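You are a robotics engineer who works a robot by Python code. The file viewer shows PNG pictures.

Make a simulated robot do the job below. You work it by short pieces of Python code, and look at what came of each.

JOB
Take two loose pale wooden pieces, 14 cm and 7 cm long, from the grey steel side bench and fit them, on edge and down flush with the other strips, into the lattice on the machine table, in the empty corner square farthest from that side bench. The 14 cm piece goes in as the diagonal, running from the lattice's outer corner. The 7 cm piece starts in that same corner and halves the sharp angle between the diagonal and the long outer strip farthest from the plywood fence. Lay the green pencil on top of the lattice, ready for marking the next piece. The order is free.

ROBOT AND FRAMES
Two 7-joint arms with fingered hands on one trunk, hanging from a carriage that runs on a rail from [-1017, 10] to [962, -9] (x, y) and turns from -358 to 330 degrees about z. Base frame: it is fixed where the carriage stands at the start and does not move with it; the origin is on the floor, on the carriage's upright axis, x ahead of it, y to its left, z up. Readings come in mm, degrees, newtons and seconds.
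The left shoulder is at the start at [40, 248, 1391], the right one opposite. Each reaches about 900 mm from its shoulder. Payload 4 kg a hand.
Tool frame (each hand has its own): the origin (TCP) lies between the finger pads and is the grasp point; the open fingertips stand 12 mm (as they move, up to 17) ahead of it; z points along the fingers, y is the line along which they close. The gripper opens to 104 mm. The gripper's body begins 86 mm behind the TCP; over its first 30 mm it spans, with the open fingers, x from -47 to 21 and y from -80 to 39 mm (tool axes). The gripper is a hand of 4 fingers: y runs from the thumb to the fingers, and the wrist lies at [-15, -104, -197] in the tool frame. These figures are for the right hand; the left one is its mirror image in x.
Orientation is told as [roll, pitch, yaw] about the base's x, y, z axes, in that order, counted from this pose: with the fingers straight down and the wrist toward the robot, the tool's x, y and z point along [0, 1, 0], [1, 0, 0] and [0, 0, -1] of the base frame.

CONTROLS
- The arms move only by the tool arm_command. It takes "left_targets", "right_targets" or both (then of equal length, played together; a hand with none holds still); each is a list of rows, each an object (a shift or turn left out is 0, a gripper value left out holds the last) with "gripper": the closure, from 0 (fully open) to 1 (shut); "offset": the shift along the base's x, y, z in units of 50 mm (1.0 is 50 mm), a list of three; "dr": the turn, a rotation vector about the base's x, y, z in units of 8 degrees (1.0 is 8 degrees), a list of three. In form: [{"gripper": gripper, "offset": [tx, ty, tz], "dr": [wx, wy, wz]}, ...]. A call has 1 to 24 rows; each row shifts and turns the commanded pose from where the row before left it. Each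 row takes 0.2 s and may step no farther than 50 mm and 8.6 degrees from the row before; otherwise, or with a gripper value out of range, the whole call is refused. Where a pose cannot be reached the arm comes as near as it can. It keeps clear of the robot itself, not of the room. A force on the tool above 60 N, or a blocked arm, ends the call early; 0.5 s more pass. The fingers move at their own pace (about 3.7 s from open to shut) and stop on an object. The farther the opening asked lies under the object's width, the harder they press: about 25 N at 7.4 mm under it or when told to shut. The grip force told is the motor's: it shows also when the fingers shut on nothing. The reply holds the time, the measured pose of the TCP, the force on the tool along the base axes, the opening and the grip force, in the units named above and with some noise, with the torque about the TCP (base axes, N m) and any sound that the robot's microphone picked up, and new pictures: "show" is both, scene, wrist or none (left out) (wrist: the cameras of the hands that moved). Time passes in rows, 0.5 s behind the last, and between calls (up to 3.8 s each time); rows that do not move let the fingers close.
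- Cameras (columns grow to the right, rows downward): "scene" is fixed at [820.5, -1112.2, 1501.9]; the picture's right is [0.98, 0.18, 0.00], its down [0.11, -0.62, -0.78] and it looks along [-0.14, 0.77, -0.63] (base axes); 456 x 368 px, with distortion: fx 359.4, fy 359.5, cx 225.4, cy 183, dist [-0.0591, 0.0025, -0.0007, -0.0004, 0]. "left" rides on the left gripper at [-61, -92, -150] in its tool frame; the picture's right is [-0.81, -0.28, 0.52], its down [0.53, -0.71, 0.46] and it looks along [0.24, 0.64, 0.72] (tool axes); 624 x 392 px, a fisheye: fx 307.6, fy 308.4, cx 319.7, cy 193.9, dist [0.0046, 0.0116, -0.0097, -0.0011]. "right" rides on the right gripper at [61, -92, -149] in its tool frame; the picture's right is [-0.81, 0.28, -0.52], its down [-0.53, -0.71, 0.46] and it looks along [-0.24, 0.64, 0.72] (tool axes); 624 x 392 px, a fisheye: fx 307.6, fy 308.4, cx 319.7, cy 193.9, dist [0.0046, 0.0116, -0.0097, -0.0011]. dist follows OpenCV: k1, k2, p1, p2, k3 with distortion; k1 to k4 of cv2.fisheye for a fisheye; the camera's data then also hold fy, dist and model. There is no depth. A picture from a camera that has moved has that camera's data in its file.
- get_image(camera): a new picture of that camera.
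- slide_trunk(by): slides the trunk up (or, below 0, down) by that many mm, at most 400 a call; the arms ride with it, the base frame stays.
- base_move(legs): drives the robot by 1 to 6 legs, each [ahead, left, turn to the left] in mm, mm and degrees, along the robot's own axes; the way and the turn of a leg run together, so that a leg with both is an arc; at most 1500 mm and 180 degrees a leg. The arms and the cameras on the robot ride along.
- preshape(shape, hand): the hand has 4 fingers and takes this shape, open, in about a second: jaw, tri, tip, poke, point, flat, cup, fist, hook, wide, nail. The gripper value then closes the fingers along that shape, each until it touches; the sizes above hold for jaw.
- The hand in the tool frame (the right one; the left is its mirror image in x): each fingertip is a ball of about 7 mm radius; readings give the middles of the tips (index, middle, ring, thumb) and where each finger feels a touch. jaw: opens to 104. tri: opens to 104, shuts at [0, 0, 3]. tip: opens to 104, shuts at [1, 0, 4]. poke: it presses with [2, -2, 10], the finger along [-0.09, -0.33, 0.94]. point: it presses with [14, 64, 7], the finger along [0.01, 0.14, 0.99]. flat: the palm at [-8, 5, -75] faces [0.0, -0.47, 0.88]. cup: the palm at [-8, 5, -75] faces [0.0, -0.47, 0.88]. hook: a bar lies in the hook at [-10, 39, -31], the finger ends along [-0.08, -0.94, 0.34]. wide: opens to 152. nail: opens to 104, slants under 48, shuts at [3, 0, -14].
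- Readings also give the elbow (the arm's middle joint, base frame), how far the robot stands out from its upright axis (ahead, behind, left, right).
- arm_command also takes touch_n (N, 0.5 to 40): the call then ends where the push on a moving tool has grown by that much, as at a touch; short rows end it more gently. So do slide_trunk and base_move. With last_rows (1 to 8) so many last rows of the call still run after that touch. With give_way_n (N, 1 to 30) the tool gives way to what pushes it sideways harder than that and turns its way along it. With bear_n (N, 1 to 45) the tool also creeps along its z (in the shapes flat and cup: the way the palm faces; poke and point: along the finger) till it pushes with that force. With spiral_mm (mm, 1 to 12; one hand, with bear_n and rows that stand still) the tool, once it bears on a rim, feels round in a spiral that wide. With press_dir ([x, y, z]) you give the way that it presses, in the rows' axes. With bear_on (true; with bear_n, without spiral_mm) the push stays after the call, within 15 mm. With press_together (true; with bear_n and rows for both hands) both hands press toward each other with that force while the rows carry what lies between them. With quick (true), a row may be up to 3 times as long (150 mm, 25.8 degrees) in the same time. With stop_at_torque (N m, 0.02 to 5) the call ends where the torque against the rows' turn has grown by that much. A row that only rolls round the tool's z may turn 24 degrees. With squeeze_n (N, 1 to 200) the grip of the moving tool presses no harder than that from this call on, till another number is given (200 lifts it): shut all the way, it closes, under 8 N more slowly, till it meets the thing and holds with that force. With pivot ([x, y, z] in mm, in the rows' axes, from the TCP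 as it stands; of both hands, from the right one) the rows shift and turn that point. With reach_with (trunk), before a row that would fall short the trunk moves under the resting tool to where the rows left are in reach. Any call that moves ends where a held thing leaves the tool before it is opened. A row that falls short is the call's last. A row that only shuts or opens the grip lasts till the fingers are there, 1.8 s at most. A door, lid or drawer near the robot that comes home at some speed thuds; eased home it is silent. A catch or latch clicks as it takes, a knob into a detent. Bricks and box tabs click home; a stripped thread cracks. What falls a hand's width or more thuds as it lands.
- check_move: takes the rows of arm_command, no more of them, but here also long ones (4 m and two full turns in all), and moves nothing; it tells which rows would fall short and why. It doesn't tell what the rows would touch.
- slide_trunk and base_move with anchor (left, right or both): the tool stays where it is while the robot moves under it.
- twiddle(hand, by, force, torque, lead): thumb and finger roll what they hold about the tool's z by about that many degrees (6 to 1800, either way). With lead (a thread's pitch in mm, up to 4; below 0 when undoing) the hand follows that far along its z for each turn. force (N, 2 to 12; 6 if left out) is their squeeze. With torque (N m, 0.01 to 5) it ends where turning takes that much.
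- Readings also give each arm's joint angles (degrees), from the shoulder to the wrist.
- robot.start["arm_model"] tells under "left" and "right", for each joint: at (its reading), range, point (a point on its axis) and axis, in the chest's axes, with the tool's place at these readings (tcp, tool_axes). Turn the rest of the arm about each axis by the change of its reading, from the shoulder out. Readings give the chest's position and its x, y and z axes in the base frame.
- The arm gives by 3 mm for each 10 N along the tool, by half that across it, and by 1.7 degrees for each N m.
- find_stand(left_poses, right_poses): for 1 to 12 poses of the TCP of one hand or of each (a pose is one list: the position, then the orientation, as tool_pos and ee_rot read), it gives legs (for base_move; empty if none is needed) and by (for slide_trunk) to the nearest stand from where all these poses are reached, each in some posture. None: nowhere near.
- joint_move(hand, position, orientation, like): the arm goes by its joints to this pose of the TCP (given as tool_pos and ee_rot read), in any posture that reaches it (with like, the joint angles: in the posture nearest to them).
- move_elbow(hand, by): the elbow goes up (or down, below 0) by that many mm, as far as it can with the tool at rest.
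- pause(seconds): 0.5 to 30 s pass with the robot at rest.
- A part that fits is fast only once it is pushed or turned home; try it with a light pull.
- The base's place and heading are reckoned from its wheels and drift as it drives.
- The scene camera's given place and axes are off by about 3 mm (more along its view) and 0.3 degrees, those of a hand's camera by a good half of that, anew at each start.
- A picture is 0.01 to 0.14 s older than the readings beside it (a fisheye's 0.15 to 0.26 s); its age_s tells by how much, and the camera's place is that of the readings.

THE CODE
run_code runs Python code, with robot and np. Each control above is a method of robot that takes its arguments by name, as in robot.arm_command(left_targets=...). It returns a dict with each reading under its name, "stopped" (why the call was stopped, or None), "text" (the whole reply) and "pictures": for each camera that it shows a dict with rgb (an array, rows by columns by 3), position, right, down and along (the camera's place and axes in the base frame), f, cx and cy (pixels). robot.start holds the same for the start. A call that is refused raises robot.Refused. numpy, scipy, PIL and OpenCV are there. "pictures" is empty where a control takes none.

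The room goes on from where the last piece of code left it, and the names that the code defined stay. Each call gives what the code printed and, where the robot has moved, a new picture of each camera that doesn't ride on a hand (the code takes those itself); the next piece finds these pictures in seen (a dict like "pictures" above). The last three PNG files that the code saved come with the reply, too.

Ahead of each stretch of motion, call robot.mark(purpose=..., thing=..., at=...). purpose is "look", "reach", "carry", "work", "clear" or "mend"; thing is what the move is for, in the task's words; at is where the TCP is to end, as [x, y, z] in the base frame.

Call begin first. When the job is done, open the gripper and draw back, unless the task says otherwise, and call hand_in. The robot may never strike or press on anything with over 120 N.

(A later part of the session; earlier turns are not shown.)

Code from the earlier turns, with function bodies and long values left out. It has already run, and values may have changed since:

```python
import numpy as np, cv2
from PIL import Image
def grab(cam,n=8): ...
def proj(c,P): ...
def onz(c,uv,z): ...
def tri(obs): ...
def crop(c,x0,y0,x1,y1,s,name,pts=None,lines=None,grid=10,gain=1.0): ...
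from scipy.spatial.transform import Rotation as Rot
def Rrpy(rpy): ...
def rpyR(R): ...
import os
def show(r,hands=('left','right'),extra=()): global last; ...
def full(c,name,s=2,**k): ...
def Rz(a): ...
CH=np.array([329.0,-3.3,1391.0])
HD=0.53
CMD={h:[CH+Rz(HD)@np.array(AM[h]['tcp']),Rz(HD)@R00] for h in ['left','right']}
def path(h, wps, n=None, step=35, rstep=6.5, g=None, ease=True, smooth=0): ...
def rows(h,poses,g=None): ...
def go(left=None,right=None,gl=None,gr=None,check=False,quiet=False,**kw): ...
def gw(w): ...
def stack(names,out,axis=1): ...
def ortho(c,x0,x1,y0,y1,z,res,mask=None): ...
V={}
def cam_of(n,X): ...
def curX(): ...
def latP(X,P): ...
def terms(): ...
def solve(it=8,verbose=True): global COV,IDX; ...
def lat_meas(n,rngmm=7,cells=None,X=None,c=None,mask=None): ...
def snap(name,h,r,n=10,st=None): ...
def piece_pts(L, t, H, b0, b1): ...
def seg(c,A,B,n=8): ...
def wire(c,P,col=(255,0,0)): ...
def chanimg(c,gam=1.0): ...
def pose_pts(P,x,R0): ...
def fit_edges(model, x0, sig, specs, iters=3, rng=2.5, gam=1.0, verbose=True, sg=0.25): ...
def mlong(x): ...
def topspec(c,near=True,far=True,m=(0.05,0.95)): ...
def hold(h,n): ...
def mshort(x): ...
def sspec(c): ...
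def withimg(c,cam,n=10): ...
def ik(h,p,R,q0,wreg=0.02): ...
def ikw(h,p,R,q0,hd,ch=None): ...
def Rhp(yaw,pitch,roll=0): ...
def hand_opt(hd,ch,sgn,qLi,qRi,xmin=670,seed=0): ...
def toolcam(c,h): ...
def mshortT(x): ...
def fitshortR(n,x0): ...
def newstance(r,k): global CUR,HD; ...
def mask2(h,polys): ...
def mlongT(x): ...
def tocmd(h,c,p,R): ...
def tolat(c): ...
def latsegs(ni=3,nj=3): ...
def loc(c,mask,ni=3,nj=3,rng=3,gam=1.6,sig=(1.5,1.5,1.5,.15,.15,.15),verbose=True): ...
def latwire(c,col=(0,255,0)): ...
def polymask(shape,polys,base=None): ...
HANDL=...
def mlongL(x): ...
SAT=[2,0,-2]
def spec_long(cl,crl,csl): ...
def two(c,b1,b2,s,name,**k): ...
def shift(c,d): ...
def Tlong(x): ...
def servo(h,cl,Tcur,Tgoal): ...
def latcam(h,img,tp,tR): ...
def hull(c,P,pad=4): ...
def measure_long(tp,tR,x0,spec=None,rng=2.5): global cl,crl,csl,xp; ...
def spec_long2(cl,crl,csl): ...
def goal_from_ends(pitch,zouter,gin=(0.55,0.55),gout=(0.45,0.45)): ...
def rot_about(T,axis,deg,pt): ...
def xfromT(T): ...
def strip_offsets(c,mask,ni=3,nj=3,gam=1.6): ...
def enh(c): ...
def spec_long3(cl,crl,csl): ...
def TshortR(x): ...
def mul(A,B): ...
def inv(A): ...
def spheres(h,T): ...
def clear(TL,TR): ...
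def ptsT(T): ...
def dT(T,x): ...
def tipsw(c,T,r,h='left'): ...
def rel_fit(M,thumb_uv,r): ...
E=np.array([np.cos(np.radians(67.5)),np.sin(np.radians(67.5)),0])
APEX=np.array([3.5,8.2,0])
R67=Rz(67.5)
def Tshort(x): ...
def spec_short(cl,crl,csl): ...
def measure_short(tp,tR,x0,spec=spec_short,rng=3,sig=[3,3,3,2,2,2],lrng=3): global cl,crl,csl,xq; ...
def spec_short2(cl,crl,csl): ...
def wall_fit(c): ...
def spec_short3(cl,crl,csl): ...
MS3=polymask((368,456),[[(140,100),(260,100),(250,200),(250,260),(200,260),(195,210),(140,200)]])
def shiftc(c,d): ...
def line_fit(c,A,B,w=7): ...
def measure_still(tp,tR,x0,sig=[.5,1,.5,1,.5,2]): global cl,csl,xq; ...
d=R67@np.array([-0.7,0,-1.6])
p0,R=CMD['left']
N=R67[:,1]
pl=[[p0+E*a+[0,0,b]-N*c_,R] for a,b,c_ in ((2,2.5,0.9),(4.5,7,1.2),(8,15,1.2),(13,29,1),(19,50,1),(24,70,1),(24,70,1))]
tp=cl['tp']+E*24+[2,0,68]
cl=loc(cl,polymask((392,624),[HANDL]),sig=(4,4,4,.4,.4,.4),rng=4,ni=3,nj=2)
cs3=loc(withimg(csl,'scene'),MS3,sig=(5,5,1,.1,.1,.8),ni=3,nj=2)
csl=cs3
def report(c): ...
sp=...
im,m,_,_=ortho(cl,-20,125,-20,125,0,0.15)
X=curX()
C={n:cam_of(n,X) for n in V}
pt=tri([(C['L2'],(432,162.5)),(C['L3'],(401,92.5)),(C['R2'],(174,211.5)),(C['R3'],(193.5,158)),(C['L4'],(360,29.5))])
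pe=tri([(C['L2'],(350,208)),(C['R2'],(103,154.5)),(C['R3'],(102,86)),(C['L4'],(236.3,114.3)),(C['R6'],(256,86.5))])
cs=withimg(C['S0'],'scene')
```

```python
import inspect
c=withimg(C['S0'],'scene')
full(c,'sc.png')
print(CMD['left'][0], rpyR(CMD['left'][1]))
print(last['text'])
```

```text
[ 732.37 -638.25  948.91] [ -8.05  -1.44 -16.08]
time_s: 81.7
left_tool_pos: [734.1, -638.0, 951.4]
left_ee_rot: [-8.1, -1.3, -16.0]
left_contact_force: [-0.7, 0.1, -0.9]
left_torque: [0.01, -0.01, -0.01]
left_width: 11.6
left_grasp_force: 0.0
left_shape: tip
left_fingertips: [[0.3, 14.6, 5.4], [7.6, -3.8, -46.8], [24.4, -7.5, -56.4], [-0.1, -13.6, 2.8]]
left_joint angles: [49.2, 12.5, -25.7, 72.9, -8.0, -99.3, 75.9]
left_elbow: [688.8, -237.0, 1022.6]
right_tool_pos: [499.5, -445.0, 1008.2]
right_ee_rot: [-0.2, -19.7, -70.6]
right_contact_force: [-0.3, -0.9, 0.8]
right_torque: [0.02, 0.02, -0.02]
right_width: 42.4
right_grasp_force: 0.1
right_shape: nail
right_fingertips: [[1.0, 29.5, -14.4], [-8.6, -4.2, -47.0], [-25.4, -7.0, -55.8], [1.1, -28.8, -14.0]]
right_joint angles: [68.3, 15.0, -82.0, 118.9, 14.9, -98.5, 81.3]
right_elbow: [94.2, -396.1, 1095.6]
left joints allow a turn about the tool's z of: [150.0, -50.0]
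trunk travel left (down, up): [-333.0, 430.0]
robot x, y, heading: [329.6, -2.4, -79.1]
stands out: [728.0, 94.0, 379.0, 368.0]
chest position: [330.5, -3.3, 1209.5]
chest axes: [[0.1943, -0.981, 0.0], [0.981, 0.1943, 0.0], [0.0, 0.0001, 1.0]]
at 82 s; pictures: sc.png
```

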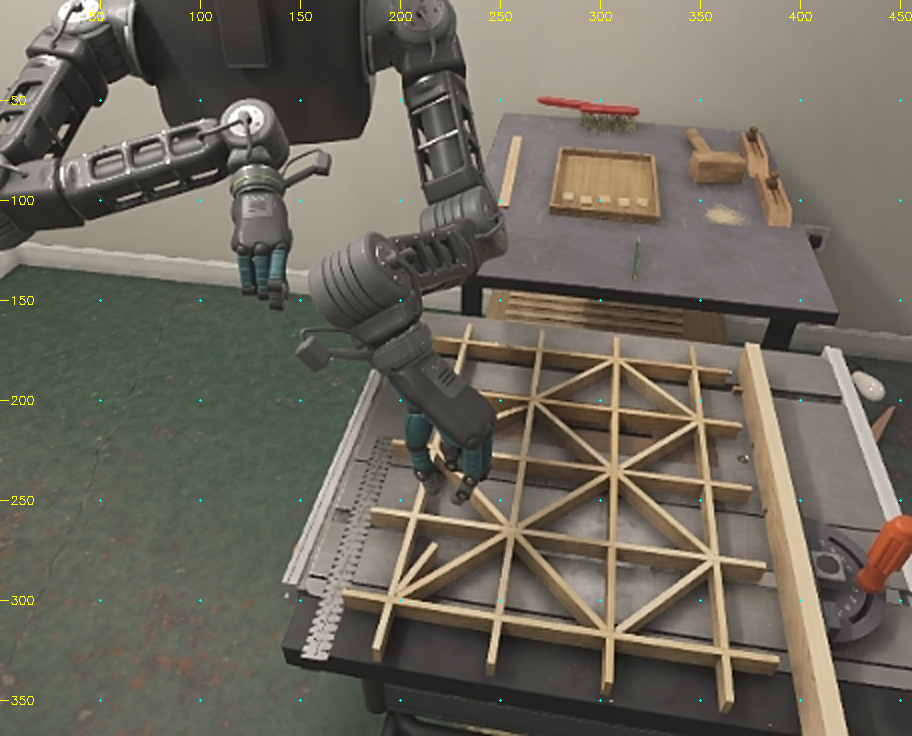

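```python
q0=last['left_joint angles']
am=robot.start['arm_model']['left']
try:
    print([j['range'] for j in am['joints']])
except Exception as e:
    print(am)
def chain(hd,wps,q0,n=10):
    Z=Rz(hd-HD); p=CH+Z@(CMD['left'][0]-CH); R=Z@CMD['left'][1]; q=np.array(q0,float)
    for p1,R1 in wps:
        p1=np.array(p1,float); mm=1e9
        for a in np.linspace(0,1,n+1)[1:]:
            Ra=Rot.from_rotvec(a*Rot.from_matrix(R1@R.T).as_rotvec()).as_matrix()@R
            q,e,pts,m=ikw('left',p+a*(p1-p),Ra,q,hd); mm=min(mm,m)
        print(hd,p1,rpyR(R1),'q',np.round(q),'e',np.round(e,2),'m',round(m,1),'minm',round(mm,1),'elbow',np.round(pts[3]))
        p,R=p1,R1
for hd in (HD,-60,-45):
    for yaw in (-20,-70,-90):
        chain(hd,[([940,60,950],Rrpy([0,0,-4])),([973,191,800],Rrpy([0,0,-3.6])),([973,191,753],Rrpy([0,0,-3.6])),([950,120,930],Rrpy([0,0,-8])),([755,-357,930],Rrpy([0,0,yaw])),([755,-357,878],Rrpy([0,0,yaw]))],q0)
        print()
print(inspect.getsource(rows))
```

```text
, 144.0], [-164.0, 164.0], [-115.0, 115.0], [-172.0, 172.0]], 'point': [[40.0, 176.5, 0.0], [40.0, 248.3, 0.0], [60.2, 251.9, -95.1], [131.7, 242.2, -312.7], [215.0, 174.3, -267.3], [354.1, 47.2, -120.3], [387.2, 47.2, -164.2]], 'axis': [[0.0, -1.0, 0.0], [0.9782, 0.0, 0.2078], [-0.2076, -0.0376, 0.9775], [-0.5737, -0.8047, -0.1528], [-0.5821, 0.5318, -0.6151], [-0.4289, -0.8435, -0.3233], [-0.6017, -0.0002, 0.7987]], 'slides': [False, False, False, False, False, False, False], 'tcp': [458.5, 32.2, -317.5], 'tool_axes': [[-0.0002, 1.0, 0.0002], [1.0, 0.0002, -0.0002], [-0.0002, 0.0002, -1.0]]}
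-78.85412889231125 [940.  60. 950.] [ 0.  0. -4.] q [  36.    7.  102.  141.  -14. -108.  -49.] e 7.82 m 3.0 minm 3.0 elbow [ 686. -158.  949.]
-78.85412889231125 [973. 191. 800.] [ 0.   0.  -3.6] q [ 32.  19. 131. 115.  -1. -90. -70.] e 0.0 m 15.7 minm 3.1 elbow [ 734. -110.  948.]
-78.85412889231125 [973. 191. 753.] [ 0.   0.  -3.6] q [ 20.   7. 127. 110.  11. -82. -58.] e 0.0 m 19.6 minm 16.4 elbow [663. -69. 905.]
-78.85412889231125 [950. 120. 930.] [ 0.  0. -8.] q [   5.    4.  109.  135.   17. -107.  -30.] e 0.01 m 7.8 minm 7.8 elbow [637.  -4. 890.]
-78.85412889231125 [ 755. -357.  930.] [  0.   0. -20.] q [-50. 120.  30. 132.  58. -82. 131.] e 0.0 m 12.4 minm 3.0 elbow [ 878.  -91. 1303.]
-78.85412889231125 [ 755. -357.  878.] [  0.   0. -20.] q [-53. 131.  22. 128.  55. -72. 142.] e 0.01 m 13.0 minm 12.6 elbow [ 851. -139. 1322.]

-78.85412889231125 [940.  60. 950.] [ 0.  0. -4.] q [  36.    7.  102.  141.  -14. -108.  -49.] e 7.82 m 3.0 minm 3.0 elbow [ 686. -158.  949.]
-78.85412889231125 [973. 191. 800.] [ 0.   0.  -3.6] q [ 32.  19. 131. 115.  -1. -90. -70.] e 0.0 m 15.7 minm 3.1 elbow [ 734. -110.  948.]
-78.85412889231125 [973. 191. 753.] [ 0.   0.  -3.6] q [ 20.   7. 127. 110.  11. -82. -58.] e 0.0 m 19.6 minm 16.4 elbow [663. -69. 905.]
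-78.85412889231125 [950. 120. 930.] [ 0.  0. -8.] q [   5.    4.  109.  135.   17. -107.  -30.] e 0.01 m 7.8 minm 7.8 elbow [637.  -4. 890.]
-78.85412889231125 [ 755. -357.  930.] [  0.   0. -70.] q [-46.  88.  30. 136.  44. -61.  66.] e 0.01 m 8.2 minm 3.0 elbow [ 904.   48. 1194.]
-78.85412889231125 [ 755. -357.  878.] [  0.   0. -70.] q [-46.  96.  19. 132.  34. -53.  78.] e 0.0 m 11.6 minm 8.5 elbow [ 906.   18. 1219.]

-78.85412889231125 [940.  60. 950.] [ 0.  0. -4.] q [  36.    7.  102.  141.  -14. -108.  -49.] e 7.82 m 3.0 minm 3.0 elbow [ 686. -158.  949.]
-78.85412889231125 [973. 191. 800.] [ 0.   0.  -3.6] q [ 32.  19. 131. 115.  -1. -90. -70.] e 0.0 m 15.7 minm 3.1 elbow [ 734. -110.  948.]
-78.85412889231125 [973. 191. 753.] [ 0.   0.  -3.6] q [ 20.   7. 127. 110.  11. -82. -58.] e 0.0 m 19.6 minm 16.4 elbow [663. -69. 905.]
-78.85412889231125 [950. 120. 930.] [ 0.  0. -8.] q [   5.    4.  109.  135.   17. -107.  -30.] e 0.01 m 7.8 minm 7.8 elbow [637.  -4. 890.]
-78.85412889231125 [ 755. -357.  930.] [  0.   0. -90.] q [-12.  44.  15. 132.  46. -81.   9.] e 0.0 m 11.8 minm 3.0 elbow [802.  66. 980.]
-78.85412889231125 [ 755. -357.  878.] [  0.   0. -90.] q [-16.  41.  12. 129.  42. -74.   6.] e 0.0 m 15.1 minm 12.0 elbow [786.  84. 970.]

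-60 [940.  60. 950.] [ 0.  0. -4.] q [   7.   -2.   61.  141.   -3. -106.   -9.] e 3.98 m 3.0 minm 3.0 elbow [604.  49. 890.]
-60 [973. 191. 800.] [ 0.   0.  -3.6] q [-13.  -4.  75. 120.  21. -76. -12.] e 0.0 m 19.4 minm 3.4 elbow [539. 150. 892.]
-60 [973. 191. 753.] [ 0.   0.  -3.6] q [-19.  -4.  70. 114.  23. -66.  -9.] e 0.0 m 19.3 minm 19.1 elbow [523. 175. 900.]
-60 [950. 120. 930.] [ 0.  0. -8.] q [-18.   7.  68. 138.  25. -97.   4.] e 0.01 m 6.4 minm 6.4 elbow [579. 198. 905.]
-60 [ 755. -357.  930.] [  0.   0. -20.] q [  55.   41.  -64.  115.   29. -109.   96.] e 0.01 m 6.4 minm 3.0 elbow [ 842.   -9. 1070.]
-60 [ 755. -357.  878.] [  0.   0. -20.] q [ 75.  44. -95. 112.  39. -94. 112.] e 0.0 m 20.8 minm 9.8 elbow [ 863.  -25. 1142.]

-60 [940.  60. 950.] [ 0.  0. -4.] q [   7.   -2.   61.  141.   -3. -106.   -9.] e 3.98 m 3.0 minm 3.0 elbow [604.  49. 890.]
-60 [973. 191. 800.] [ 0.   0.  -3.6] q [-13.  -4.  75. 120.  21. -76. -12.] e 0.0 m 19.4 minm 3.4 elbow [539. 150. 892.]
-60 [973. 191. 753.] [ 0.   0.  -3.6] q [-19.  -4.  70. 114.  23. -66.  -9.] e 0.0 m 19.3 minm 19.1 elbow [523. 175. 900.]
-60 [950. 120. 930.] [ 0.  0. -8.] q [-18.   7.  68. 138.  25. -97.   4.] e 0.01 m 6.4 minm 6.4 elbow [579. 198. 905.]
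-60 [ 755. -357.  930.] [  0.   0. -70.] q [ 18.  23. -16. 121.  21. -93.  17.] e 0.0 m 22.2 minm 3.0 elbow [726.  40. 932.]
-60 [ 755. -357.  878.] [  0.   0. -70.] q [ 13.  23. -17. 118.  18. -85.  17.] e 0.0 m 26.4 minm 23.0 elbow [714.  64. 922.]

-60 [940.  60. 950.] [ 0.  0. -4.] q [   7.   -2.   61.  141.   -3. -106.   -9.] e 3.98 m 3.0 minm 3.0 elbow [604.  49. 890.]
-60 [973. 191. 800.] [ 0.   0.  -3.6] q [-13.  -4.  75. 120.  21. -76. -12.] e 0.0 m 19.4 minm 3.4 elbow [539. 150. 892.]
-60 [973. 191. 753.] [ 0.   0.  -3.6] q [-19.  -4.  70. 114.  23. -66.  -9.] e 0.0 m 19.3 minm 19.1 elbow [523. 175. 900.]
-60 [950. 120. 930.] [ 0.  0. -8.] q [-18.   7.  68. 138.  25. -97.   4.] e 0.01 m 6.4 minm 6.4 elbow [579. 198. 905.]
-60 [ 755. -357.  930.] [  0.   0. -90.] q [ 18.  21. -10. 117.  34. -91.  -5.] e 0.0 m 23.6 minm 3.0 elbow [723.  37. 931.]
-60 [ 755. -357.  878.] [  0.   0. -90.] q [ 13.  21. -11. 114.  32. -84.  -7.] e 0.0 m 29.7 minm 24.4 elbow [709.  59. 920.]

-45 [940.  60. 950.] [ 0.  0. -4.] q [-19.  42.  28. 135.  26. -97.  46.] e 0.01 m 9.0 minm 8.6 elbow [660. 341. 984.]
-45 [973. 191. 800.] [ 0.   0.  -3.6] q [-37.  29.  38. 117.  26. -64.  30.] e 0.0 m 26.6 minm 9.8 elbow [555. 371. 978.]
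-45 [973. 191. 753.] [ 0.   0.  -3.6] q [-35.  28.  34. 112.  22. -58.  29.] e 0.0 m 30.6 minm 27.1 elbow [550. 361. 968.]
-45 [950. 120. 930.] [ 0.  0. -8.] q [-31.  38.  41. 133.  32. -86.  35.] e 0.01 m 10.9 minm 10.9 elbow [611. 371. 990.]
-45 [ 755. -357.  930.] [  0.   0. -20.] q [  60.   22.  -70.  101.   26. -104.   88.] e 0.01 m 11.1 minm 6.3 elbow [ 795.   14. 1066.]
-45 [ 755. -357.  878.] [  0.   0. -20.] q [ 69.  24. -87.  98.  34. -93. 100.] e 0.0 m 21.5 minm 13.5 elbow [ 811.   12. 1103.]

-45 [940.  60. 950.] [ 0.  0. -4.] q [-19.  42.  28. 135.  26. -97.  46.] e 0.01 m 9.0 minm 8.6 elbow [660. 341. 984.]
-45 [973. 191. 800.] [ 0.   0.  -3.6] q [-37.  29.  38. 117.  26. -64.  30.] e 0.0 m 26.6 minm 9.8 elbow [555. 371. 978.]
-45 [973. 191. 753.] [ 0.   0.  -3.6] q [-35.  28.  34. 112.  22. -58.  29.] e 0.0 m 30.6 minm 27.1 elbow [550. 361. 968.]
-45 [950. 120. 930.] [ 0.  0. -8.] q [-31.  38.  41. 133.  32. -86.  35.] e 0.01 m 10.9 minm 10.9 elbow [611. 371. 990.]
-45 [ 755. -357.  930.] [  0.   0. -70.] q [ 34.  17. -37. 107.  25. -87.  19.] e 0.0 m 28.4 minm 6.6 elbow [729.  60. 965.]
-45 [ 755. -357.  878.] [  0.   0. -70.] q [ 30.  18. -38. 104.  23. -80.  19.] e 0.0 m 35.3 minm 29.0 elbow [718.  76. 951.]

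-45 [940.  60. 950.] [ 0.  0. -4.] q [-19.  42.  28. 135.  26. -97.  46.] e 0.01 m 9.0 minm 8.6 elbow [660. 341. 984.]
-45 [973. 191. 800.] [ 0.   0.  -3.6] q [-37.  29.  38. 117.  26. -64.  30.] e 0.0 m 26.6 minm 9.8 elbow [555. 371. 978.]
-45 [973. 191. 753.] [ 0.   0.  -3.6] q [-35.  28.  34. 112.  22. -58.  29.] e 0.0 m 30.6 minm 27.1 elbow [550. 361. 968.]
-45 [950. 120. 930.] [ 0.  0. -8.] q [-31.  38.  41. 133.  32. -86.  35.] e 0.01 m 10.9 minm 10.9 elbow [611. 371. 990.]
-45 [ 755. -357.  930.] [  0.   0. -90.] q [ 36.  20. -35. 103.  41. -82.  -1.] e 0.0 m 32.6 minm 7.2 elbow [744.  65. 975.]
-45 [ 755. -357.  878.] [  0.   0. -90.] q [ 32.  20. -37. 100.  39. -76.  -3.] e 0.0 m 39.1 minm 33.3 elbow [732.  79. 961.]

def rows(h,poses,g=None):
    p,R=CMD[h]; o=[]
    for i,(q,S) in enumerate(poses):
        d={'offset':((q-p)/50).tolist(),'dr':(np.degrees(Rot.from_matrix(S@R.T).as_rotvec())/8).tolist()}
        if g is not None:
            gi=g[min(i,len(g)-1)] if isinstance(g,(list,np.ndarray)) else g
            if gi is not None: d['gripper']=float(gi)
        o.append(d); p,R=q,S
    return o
at 82 s; pictures: none, as the robot has not moved
```

```python
robot.mark(purpose='reach',thing='green pencil',at=[973,191,757])
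r=robot.base_move(legs=[[0,0,40]])
print(r['stopped'], r['robot x, y, heading'])
newstance(r,3)
r=robot.preshape(shape='nail',hand='left'); show(r)
print(HD,CH,CMD['left'][0],rpyR(CMD['left'][1]))
ps=path('left',[([1000,60,915],Rrpy([0,0,2])),([973,191,805],Rrpy([0,0,-3.6]))],smooth=3)
print(len(ps))
go(left=ps,check=True)
```

```text
None [330.1, -3.2, -40.0]
t 84.9 stopped: None
left pos [1042.6, -243.0, 950.8] rot [-8.1, -1.3, 22.8] F [-0.1, -0.1, -0.2] T [-0.01, 0.0, 0.01] w 104.1 g 0.1
   tips [[0.1, 58.1, 1.3], [7.6, -3.8, -46.8], [24.4, -7.5, -56.4], [0.3, -58.3, 1.3]] q [49.2, 12.6, -25.7, 73.0, -8.0, -99.4, 75.9] elb [758.4, 37.7, 1023.1]
right pos [738.4, -240.4, 1007.3] rot [-0.3, -19.5, -31.6] F [-0.1, -0.1, 0.6] T [-0.02, 0.01, -0.02] w 42.4 g 0.0
   tips [[1.0, 29.5, -14.4], [-8.6, -4.2, -47.0], [-25.4, -7.0, -55.8], [1.1, -28.8, -14.0]] q [68.3, 15.0, -82.0, 118.9, 14.9, -98.5, 81.3] elb [395.8, -452.4, 1098.9]
base [330.2, -3.2, -40.0] chest [330.6, -3.3, 1209.5]
-39.97796482302676 [ 330.    -3.9 1211. ] [1042.28 -245.51  948.91] [-8.05 -1.44 22.8 ]
15
every row is in reach
left fingertips at the last pose, as now bent (base frame): [[1031.0, 189.0, 805.0], [970.0, 200.0, 854.0], [968.0, 218.0, 863.0], [914.0, 196.0, 805.0]]
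at 85 s; pictures: scene
```

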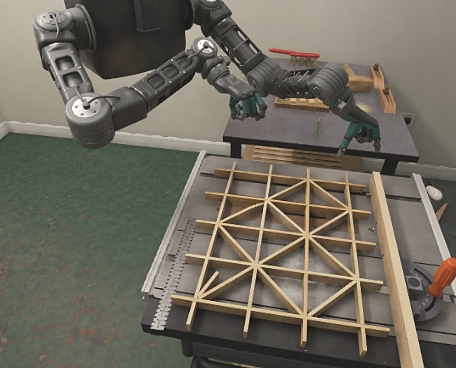

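```python
cs_before=withimg(C['S0'],'scene',n=20)
ps=path('left',[([1000,60,915],Rrpy([0,0,2])),([973,191,790],Rrpy([0,0,-3.6]))],n=17,smooth=3)
r=go(left=ps,gl=gw(19))
cp1=snap('P1','left',r)
print(cp1['tp'],rpyR(cp1['tR']))
A=np.array([967.4,103.2,764]);B=np.array([978.4,278.5,765])
crop(cp1,0,0,624,392,2,'a.png',lines=[seg(cp1,A,B)],grid=50)
cs=withimg(C['S0'],'scene')
crop(cs,270,60,370,160,8,'b.png',pts=np.array([proj(cs,A),proj(cs,B)]).reshape(-1,2))
```

```text
t 88.9 stopped: None
left pos [973.9, 192.2, 793.6] rot [-0.3, 0.3, -3.2] F [-0.3, 0.1, 0.0] T [0.01, -0.01, 0.0] w 18.7 g 0.0
   tips [[-3.4, 17.4, -14.0], [9.2, -4.3, -47.3], [24.8, -6.8, -55.0], [-1.4, -16.5, -15.2]] q [-32.7, 36.9, 29.3, 114.6, 25.2, -63.0, 34.8] elb [562.6, 391.3, 986.6]
left joints allow a turn about the tool's z of [210.0, -210.0]
base [330.2, -3.2, -40.0] chest [329.3, -3.7, 1210.8]
left cmd [973. 191. 790.] [ 0.   0.  -3.6] fk [973.67 191.52 793.48] [-0.27  0.24 -3.25]
[974.29 192.29 793.86] [-0.19  0.16 -3.16]
at 89 s; pictures: scene, a.png, b.png
```

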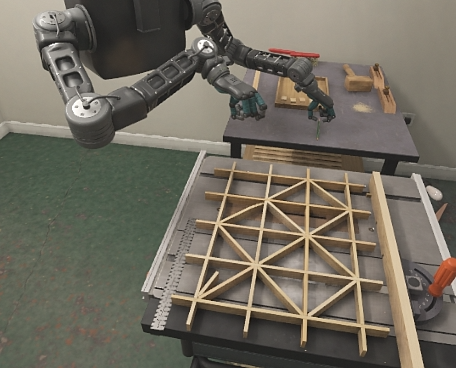

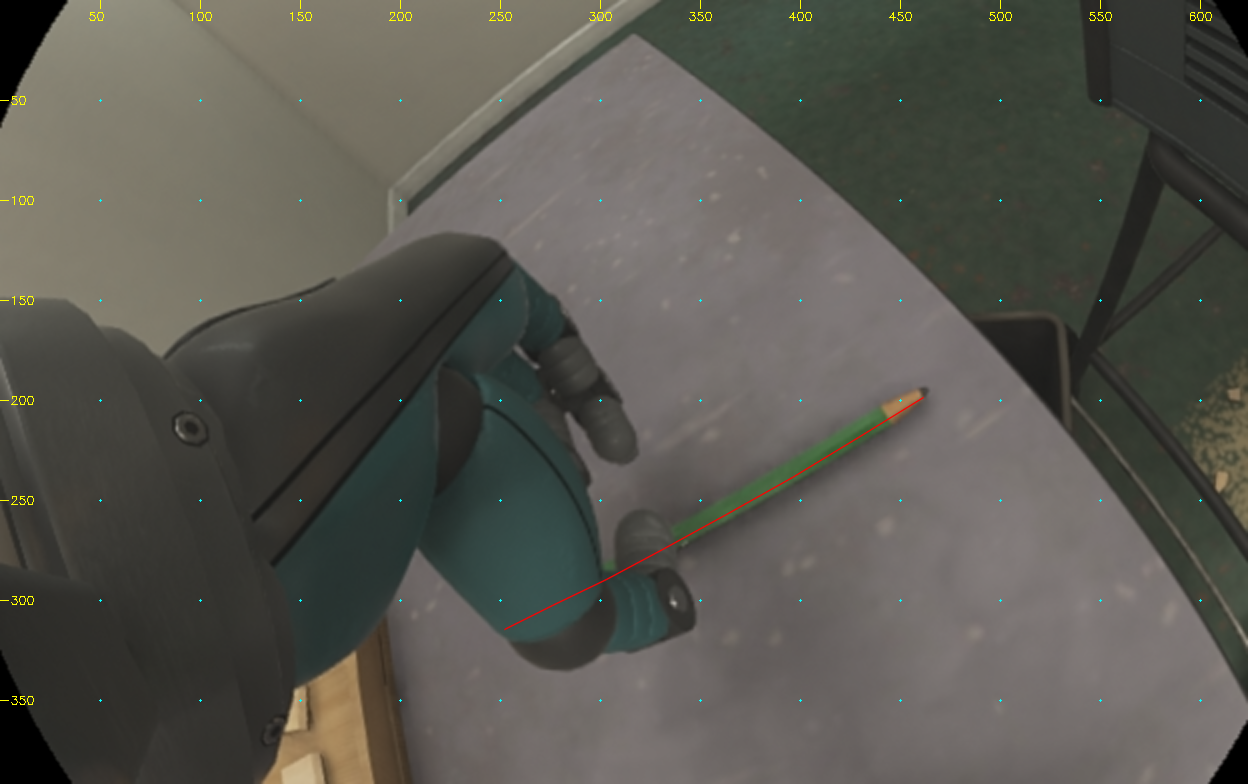

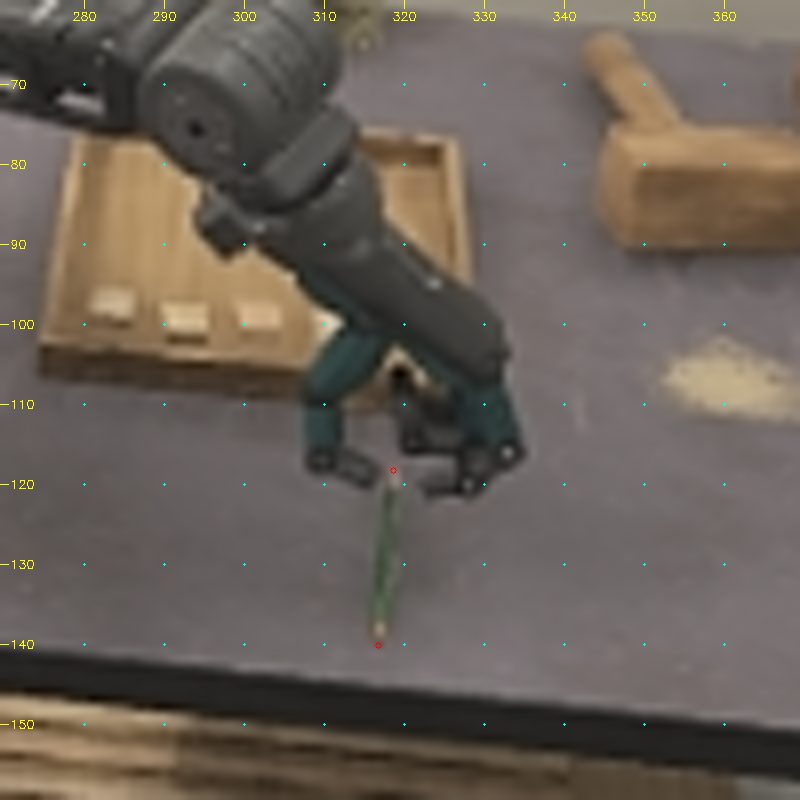

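```python
crop(cp1,290,180,480,300,6,'a.png',lines=[seg(cp1,A,B)],grid=10)
im=cp1['rgb'].astype(float); g=im[...,1]-0.5*(im[...,0]+im[...,2])
pts=[]
for u in range(345,438,6):
    v0=int(round(266-(u-340)*0.58)); vv=np.arange(v0-12,v0+13); w=np.clip(g[vv,u]/ (im[vv,u].mean(1)),0,None); w=np.clip(w/w.max()*1.5,0,1); w[w<0.2]=0
    pts.append((u,(w*vv).sum()/w.sum()))
for z in (761,764,767):
    P=np.array([onz(cp1,p,z) for p in pts]).reshape(-1,3); k=np.polyfit(P[:,1],P[:,0],1)
    t=np.ravel(onz(cp1,(464,194.8),z))
    print(z,'x at y=191',np.polyval(k,191),'yaw',-np.degrees(np.arctan(k[0])),'tip',t)
print(cp1['position'])
```

```text
761 x at y=191 976.5751833054866 yaw -3.9399316513356397 tip [969.6   99.83 761.  ]
764 x at y=191 975.0469559539599 yaw -3.9399316513354266 tip [968.12 100.42 764.  ]
767 x at y=191 973.5187286024338 yaw -3.93993165133536 tip [966.65 101.02 767.  ]
[879.08 136.16 944.97]
at 89 s; pictures: a.png
```

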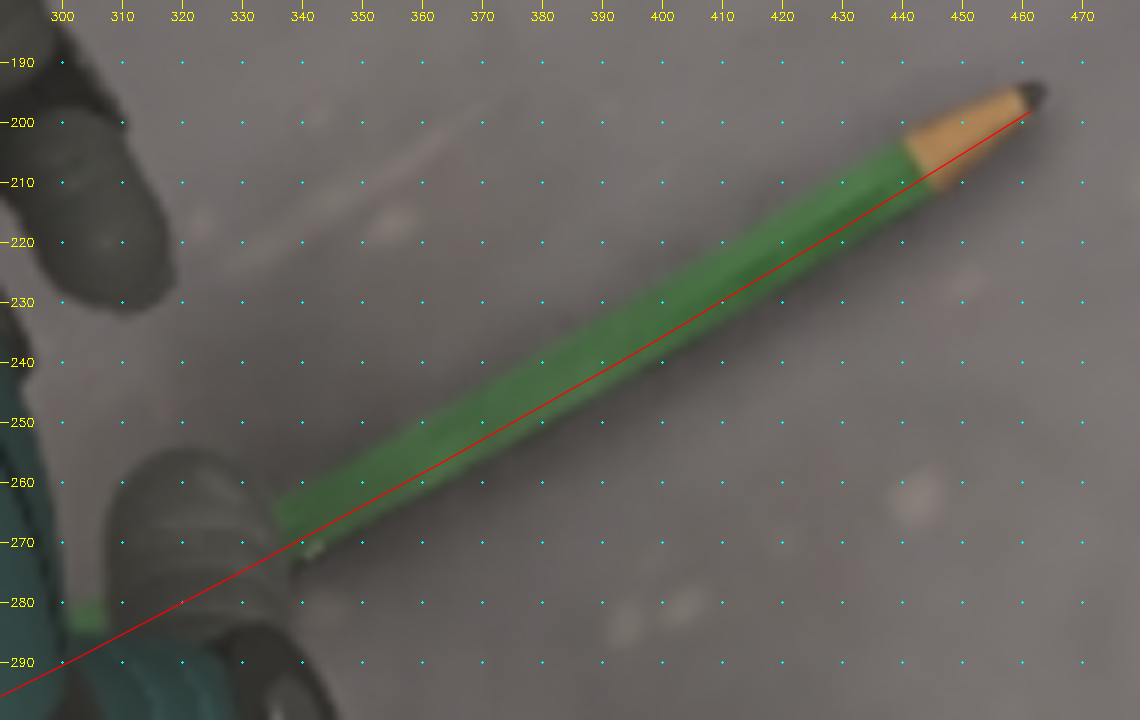

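```python
robot.mark(purpose='reach',thing='green pencil',at=[975,194,753])
ps=path('left',[([973.6,193,755],Rrpy([0,0,-4.0]))],n=4)
r=go(left=ps)
cp2=snap('P2','left',r)
print(cp2['tp'],rpyR(cp2['tR']))
A=np.array([968.7,100.4,764]);B=np.array([980.9,276,764])
crop(cp2,250,110,500,330,5,'a.png',lines=[seg(cp2,A,B)],grid=10,gain=1.3)
```

```text
t 90.1 stopped: None
left pos [974.0, 194.5, 757.2] rot [-0.3, 0.2, -3.8] F [-1.0, 1.3, 0.8] T [0.0, 0.0, 0.02] w 18.7 g 0.0
   tips [[-3.4, 17.4, -14.0], [9.2, -4.3, -47.3], [24.8, -6.8, -55.0], [-1.4, -16.5, -15.2]] q [-31.5, 35.5, 26.1, 109.8, 23.2, -58.0, 33.8] elb [560.4, 383.8, 977.3]
left joints allow a turn about the tool's z of [200.0, -210.0]
base [330.2, -3.2, -40.0] chest [329.1, -3.7, 1210.8]
left cmd [973.6 193.  755. ] [ 0.  0. -4.] fk [975.23 193.56 757.24] [-0.24  0.28 -3.77]
[975.84 194.34 757.6 ] [-0.15  0.2  -3.68]
at 90 s; pictures: scene, a.png
```

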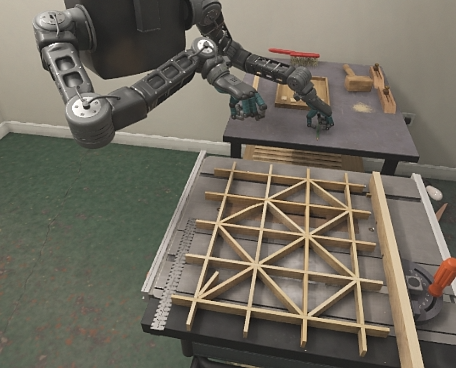

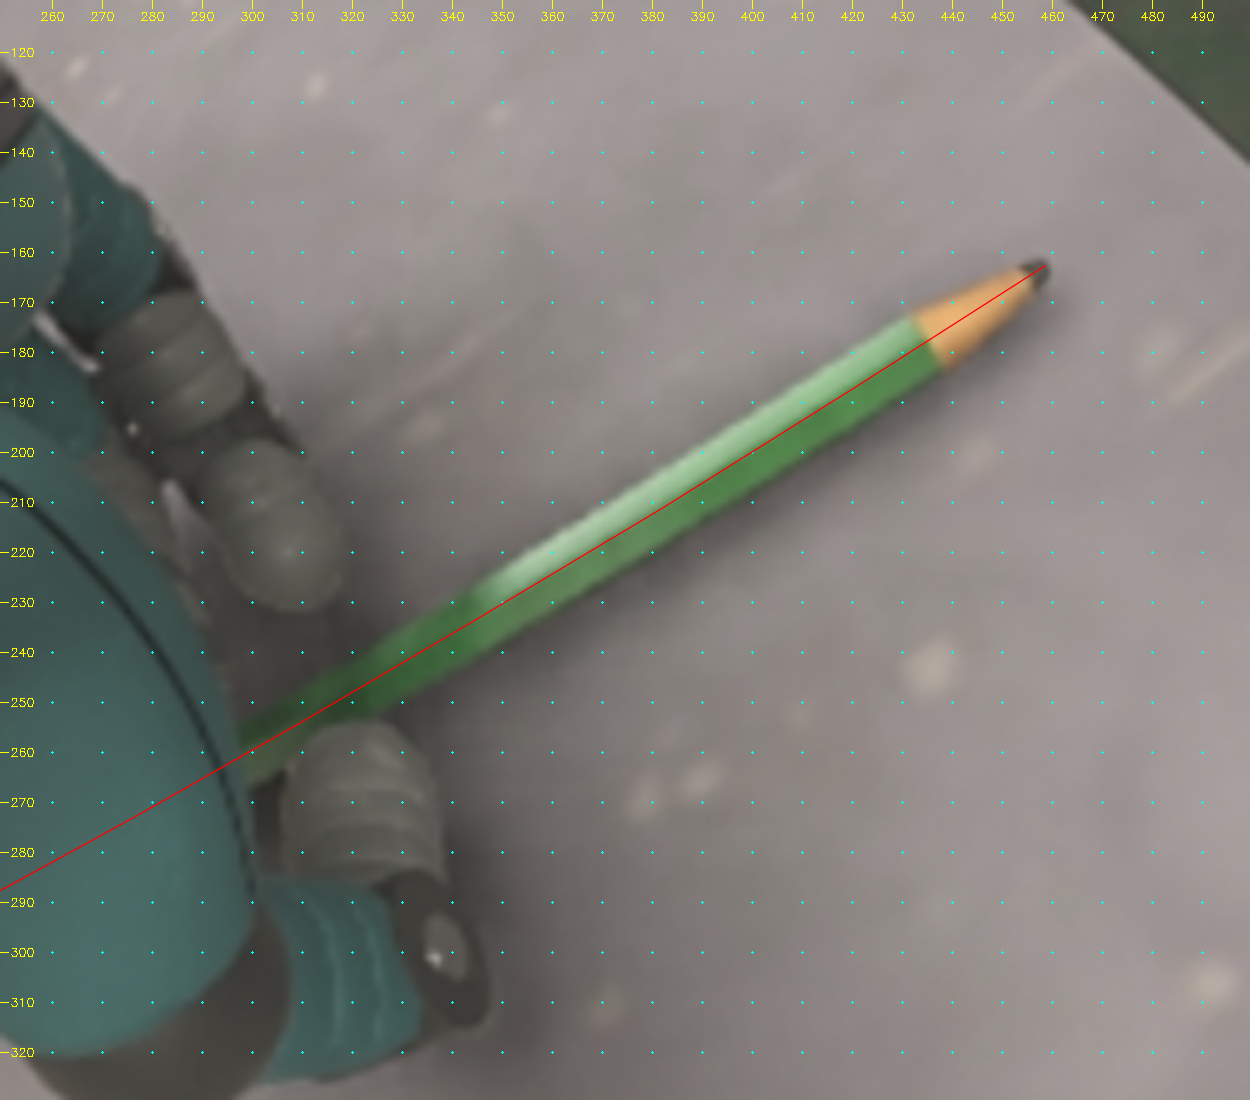

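```python
r=go(left=hold('left',4),bear_n=3)
print(r['text'][:300])
r=go(left=hold('left',5),gl=1.0,bear_n=3,squeeze_n=5)
print(r['text'][:900])
cp3=snap('P3','left',r)
crop(cp3,250,110,500,330,5,'a.png',lines=[seg(cp3,A,B)],grid=10,gain=1.3)
```

```text
t 91.2 stopped: None
left pos [974.4, 194.5, 753.5] rot [-0.3, 0.2, -3.7] F [-0.3, -0.2, 1.2] T [-0.01, -0.01, 0.0] w 18.4 g 0.1
   tips [[-3.1, 16.1, -14.1], [9.2, -4.3, -47.3], [24.8, -6.8, -55.0], [-1.4, -16.5, -15.2]] q [-31.4, 35.3, 25.7, 109.3, 22.9, -57.5, 33.8] elb [564.5, 383.5, 977.3]
left_mean force [0.05, 0.28, 0.28]
left_touch [[-6.1, 16.1, -7.0], None, None, [-0.8, -15.0, -7.1]]
right_mean force [-0.21, 0.06, -0.14]
left joints allow a turn about the tool's z of [200.0, -210.0]
base [330.2, -3.2, -40.0] chest [329.2, -3.7, 1210.8]
left cmd [974.4 194.5 753.5] [-0.3  0.2 -3.7] fk [974.55 193.67 752.69] [-0.22  0.36 -3.77]
time_s: 91.2
left_tool_pos: [974.4, 194.5, 753.5]
left_ee_rot: [-0.3, 0.2, -3.7]
left_contact_force: [-0.3, -0.2, 1.2]
left_mean force: [0.05, 0.28, 0.28]
left_torque: [-0.01, -0.01, 0.0]
left_width: 18.4
left_grasp_force: 0.1
left_shape: nail
left_fingertips: [[-3.1, 16.1, -14.1], [9.2, -4.3, -47.3
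t 93.2 stopped: None
left pos [974.9, 194.2, 753.0] rot [-0.3, 0.1, -3.7] F [0.0, -0.1, 3.3] T [-0.02, -0.07, 0.01] w 3.8 g 4.8
   tips [[-4.1, 6.0, -15.3], [7.8, -2.7, -55.3], [25.3, -7.3, -63.0], [-3.3, -12.0, -16.4]] q [-31.3, 35.3, 25.7, 109.2, 22.9, -57.3, 33.8] elb [561.6, 385.9, 975.0]
left_mean force [0.14, 0.12, 3.28]
left_touch [[-4.8, 5.0, -9.8], None, None, [-2.8, -6.3, -13.0]]
right_mean force [-0.11, -0.14, 0.0]
left joints allow a turn about the tool's z of [200.0, -210.0]
base [330.2, -3.2, -40.0] chest [329.4, -3.6, 1210.8]
left cmd [974.9 194.2 753. ] [-0.3  0.1 -3.7] fk [975.66 193.34 753.  ] [-0.33  0.17 -3.77]
time_s: 93.2
left_tool_pos: [974.9, 194.2, 753.0]
left_ee_rot: [-0.3, 0.1, -3.7]
left_contact_force: [0.0, -0.1, 3.3]
left_mean force: [0.14, 0.12, 3.28]
left_torque: [-0.02, -0.07, 0.01]
left_width: 3.8
left_grasp_force: 4.8
left_shape: nail
left_fingertips: [[-4.1, 6.0, -15.3], [7.8, -2.7, -55.3], [25.3, -7.3, -63.0], [-3.3, -12.0, -16.4]]
left_touch: [[-4.8, 5.0, -9.8], -, -, [-2.8, -6.3, -13.0]]
left_joint angles: [-31.3, 35.3, 25.7, 109.2, 22.9, -57.3, 33.8]
left_elbow: [561.6, 385.9, 975.0]
right_tool_pos: [738.6, -240.2, 1007.4]
right_ee_rot: [-0.3, -19.5, -31.6]
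right_contact_force: [-1.3, 0.2, 0.5]
right_mean force: [-0.11, -0.14, 0.0]
right_torque: [-0.01, 0.05, -0.01]
right_width: 42.4
right_grasp_force: 0.0
right_shape: nail
right_fingertips: [[1.0, 29.5, -14.4], [-8.6, -4.2, -47.0], [-25.4, -7.0, -55.8], [1.1, -28.8, -14.0]]
right_joint angles: [68.3, 15.0, -81.9, 118.9, 15.
at 93 s; pictures: scene, a.png
```

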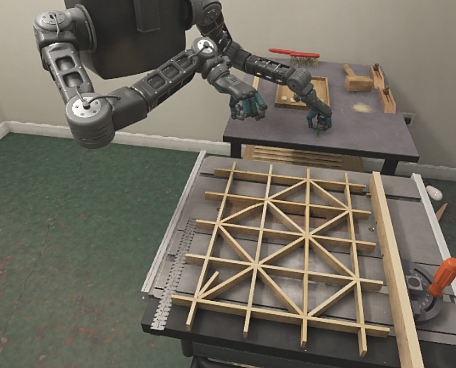

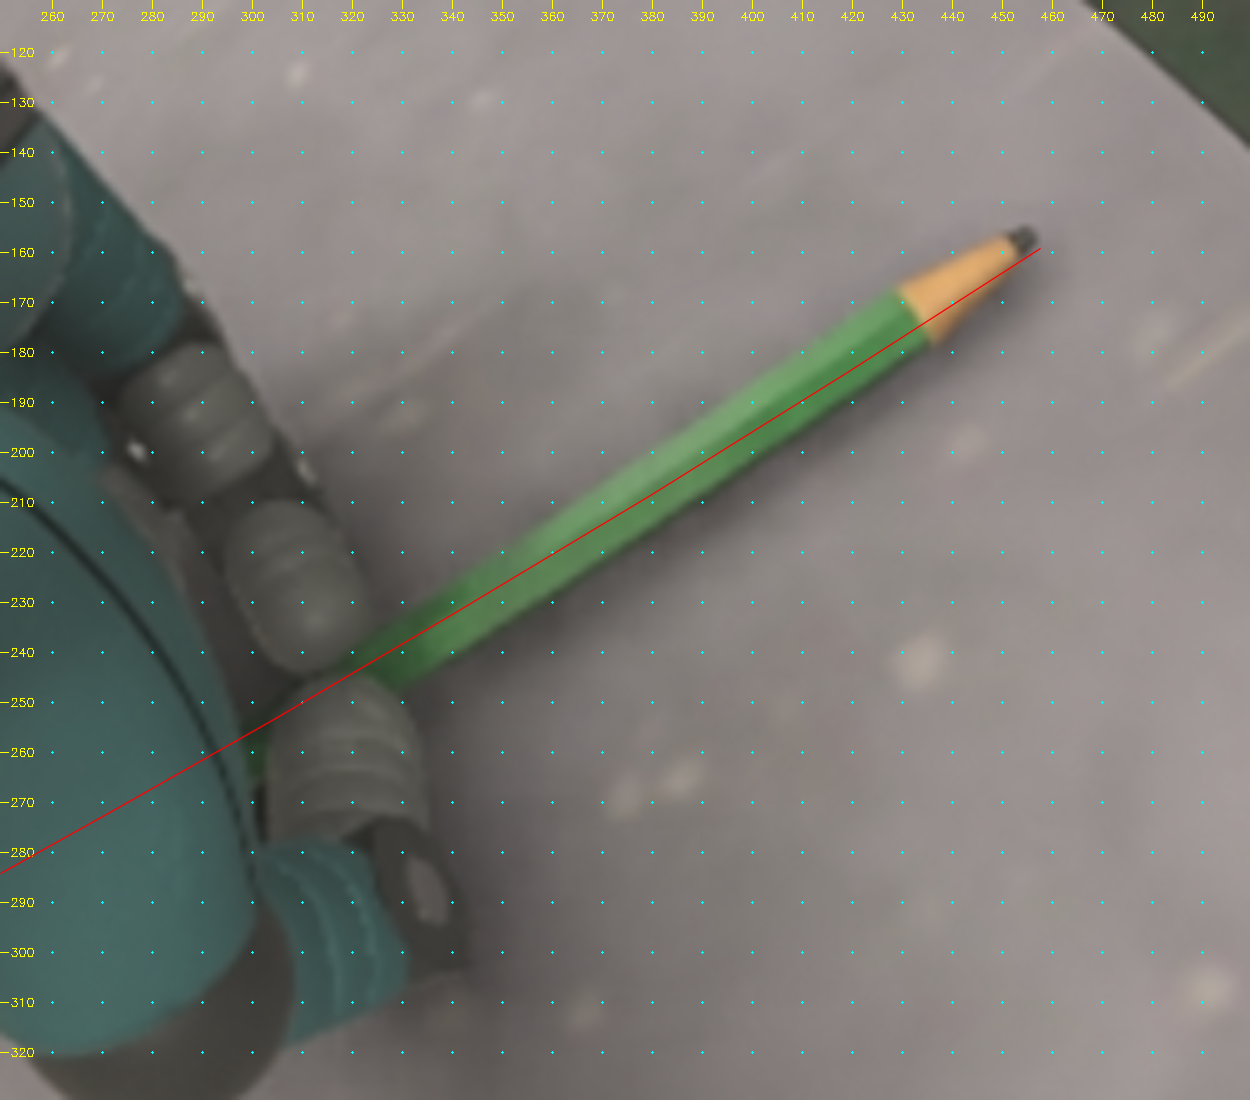

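```python
robot.mark(purpose='carry',thing='green pencil',at=[755,-357,878])
p=CMD['left'][0]
r=go(left=path('left',[(p+[0,0,24],None)],n=3,ease=False))
cp4=snap('P4','left',r)
crop(cp4,250,110,500,330,5,'a.png',grid=10,gain=1.3)
cs=withimg(C['S0'],'scene')
crop(cs,280,80,360,160,10,'b.png')
```

```text
t 94.2 stopped: None
left pos [975.1, 194.7, 776.0] rot [-0.3, 0.2, -3.7] F [-1.2, -0.3, 0.5] T [0.01, 0.01, 0.0] w 3.0 g 5.1
   tips [[-4.2, 6.3, -13.9], [7.7, -2.7, -57.8], [26.0, -5.3, -63.6], [-3.3, -12.0, -16.4]] q [-32.1, 36.2, 28.0, 112.2, 24.6, -60.5, 33.7] elb [563.1, 387.3, 982.8]
left_touch [[-3.1, 0.3, -11.5], None, None, [-2.9, -5.7, -13.1]]
left joints allow a turn about the tool's z of [200.0, -210.0]
base [330.2, -3.2, -40.0] chest [329.2, -3.7, 1210.8]
left cmd [974.9 194.2 777. ] [-0.3  0.1 -3.7] fk [975.6  193.39 776.83] [-0.27  0.23 -3.75]
at 94 s; pictures: scene, a.png, b.png
```

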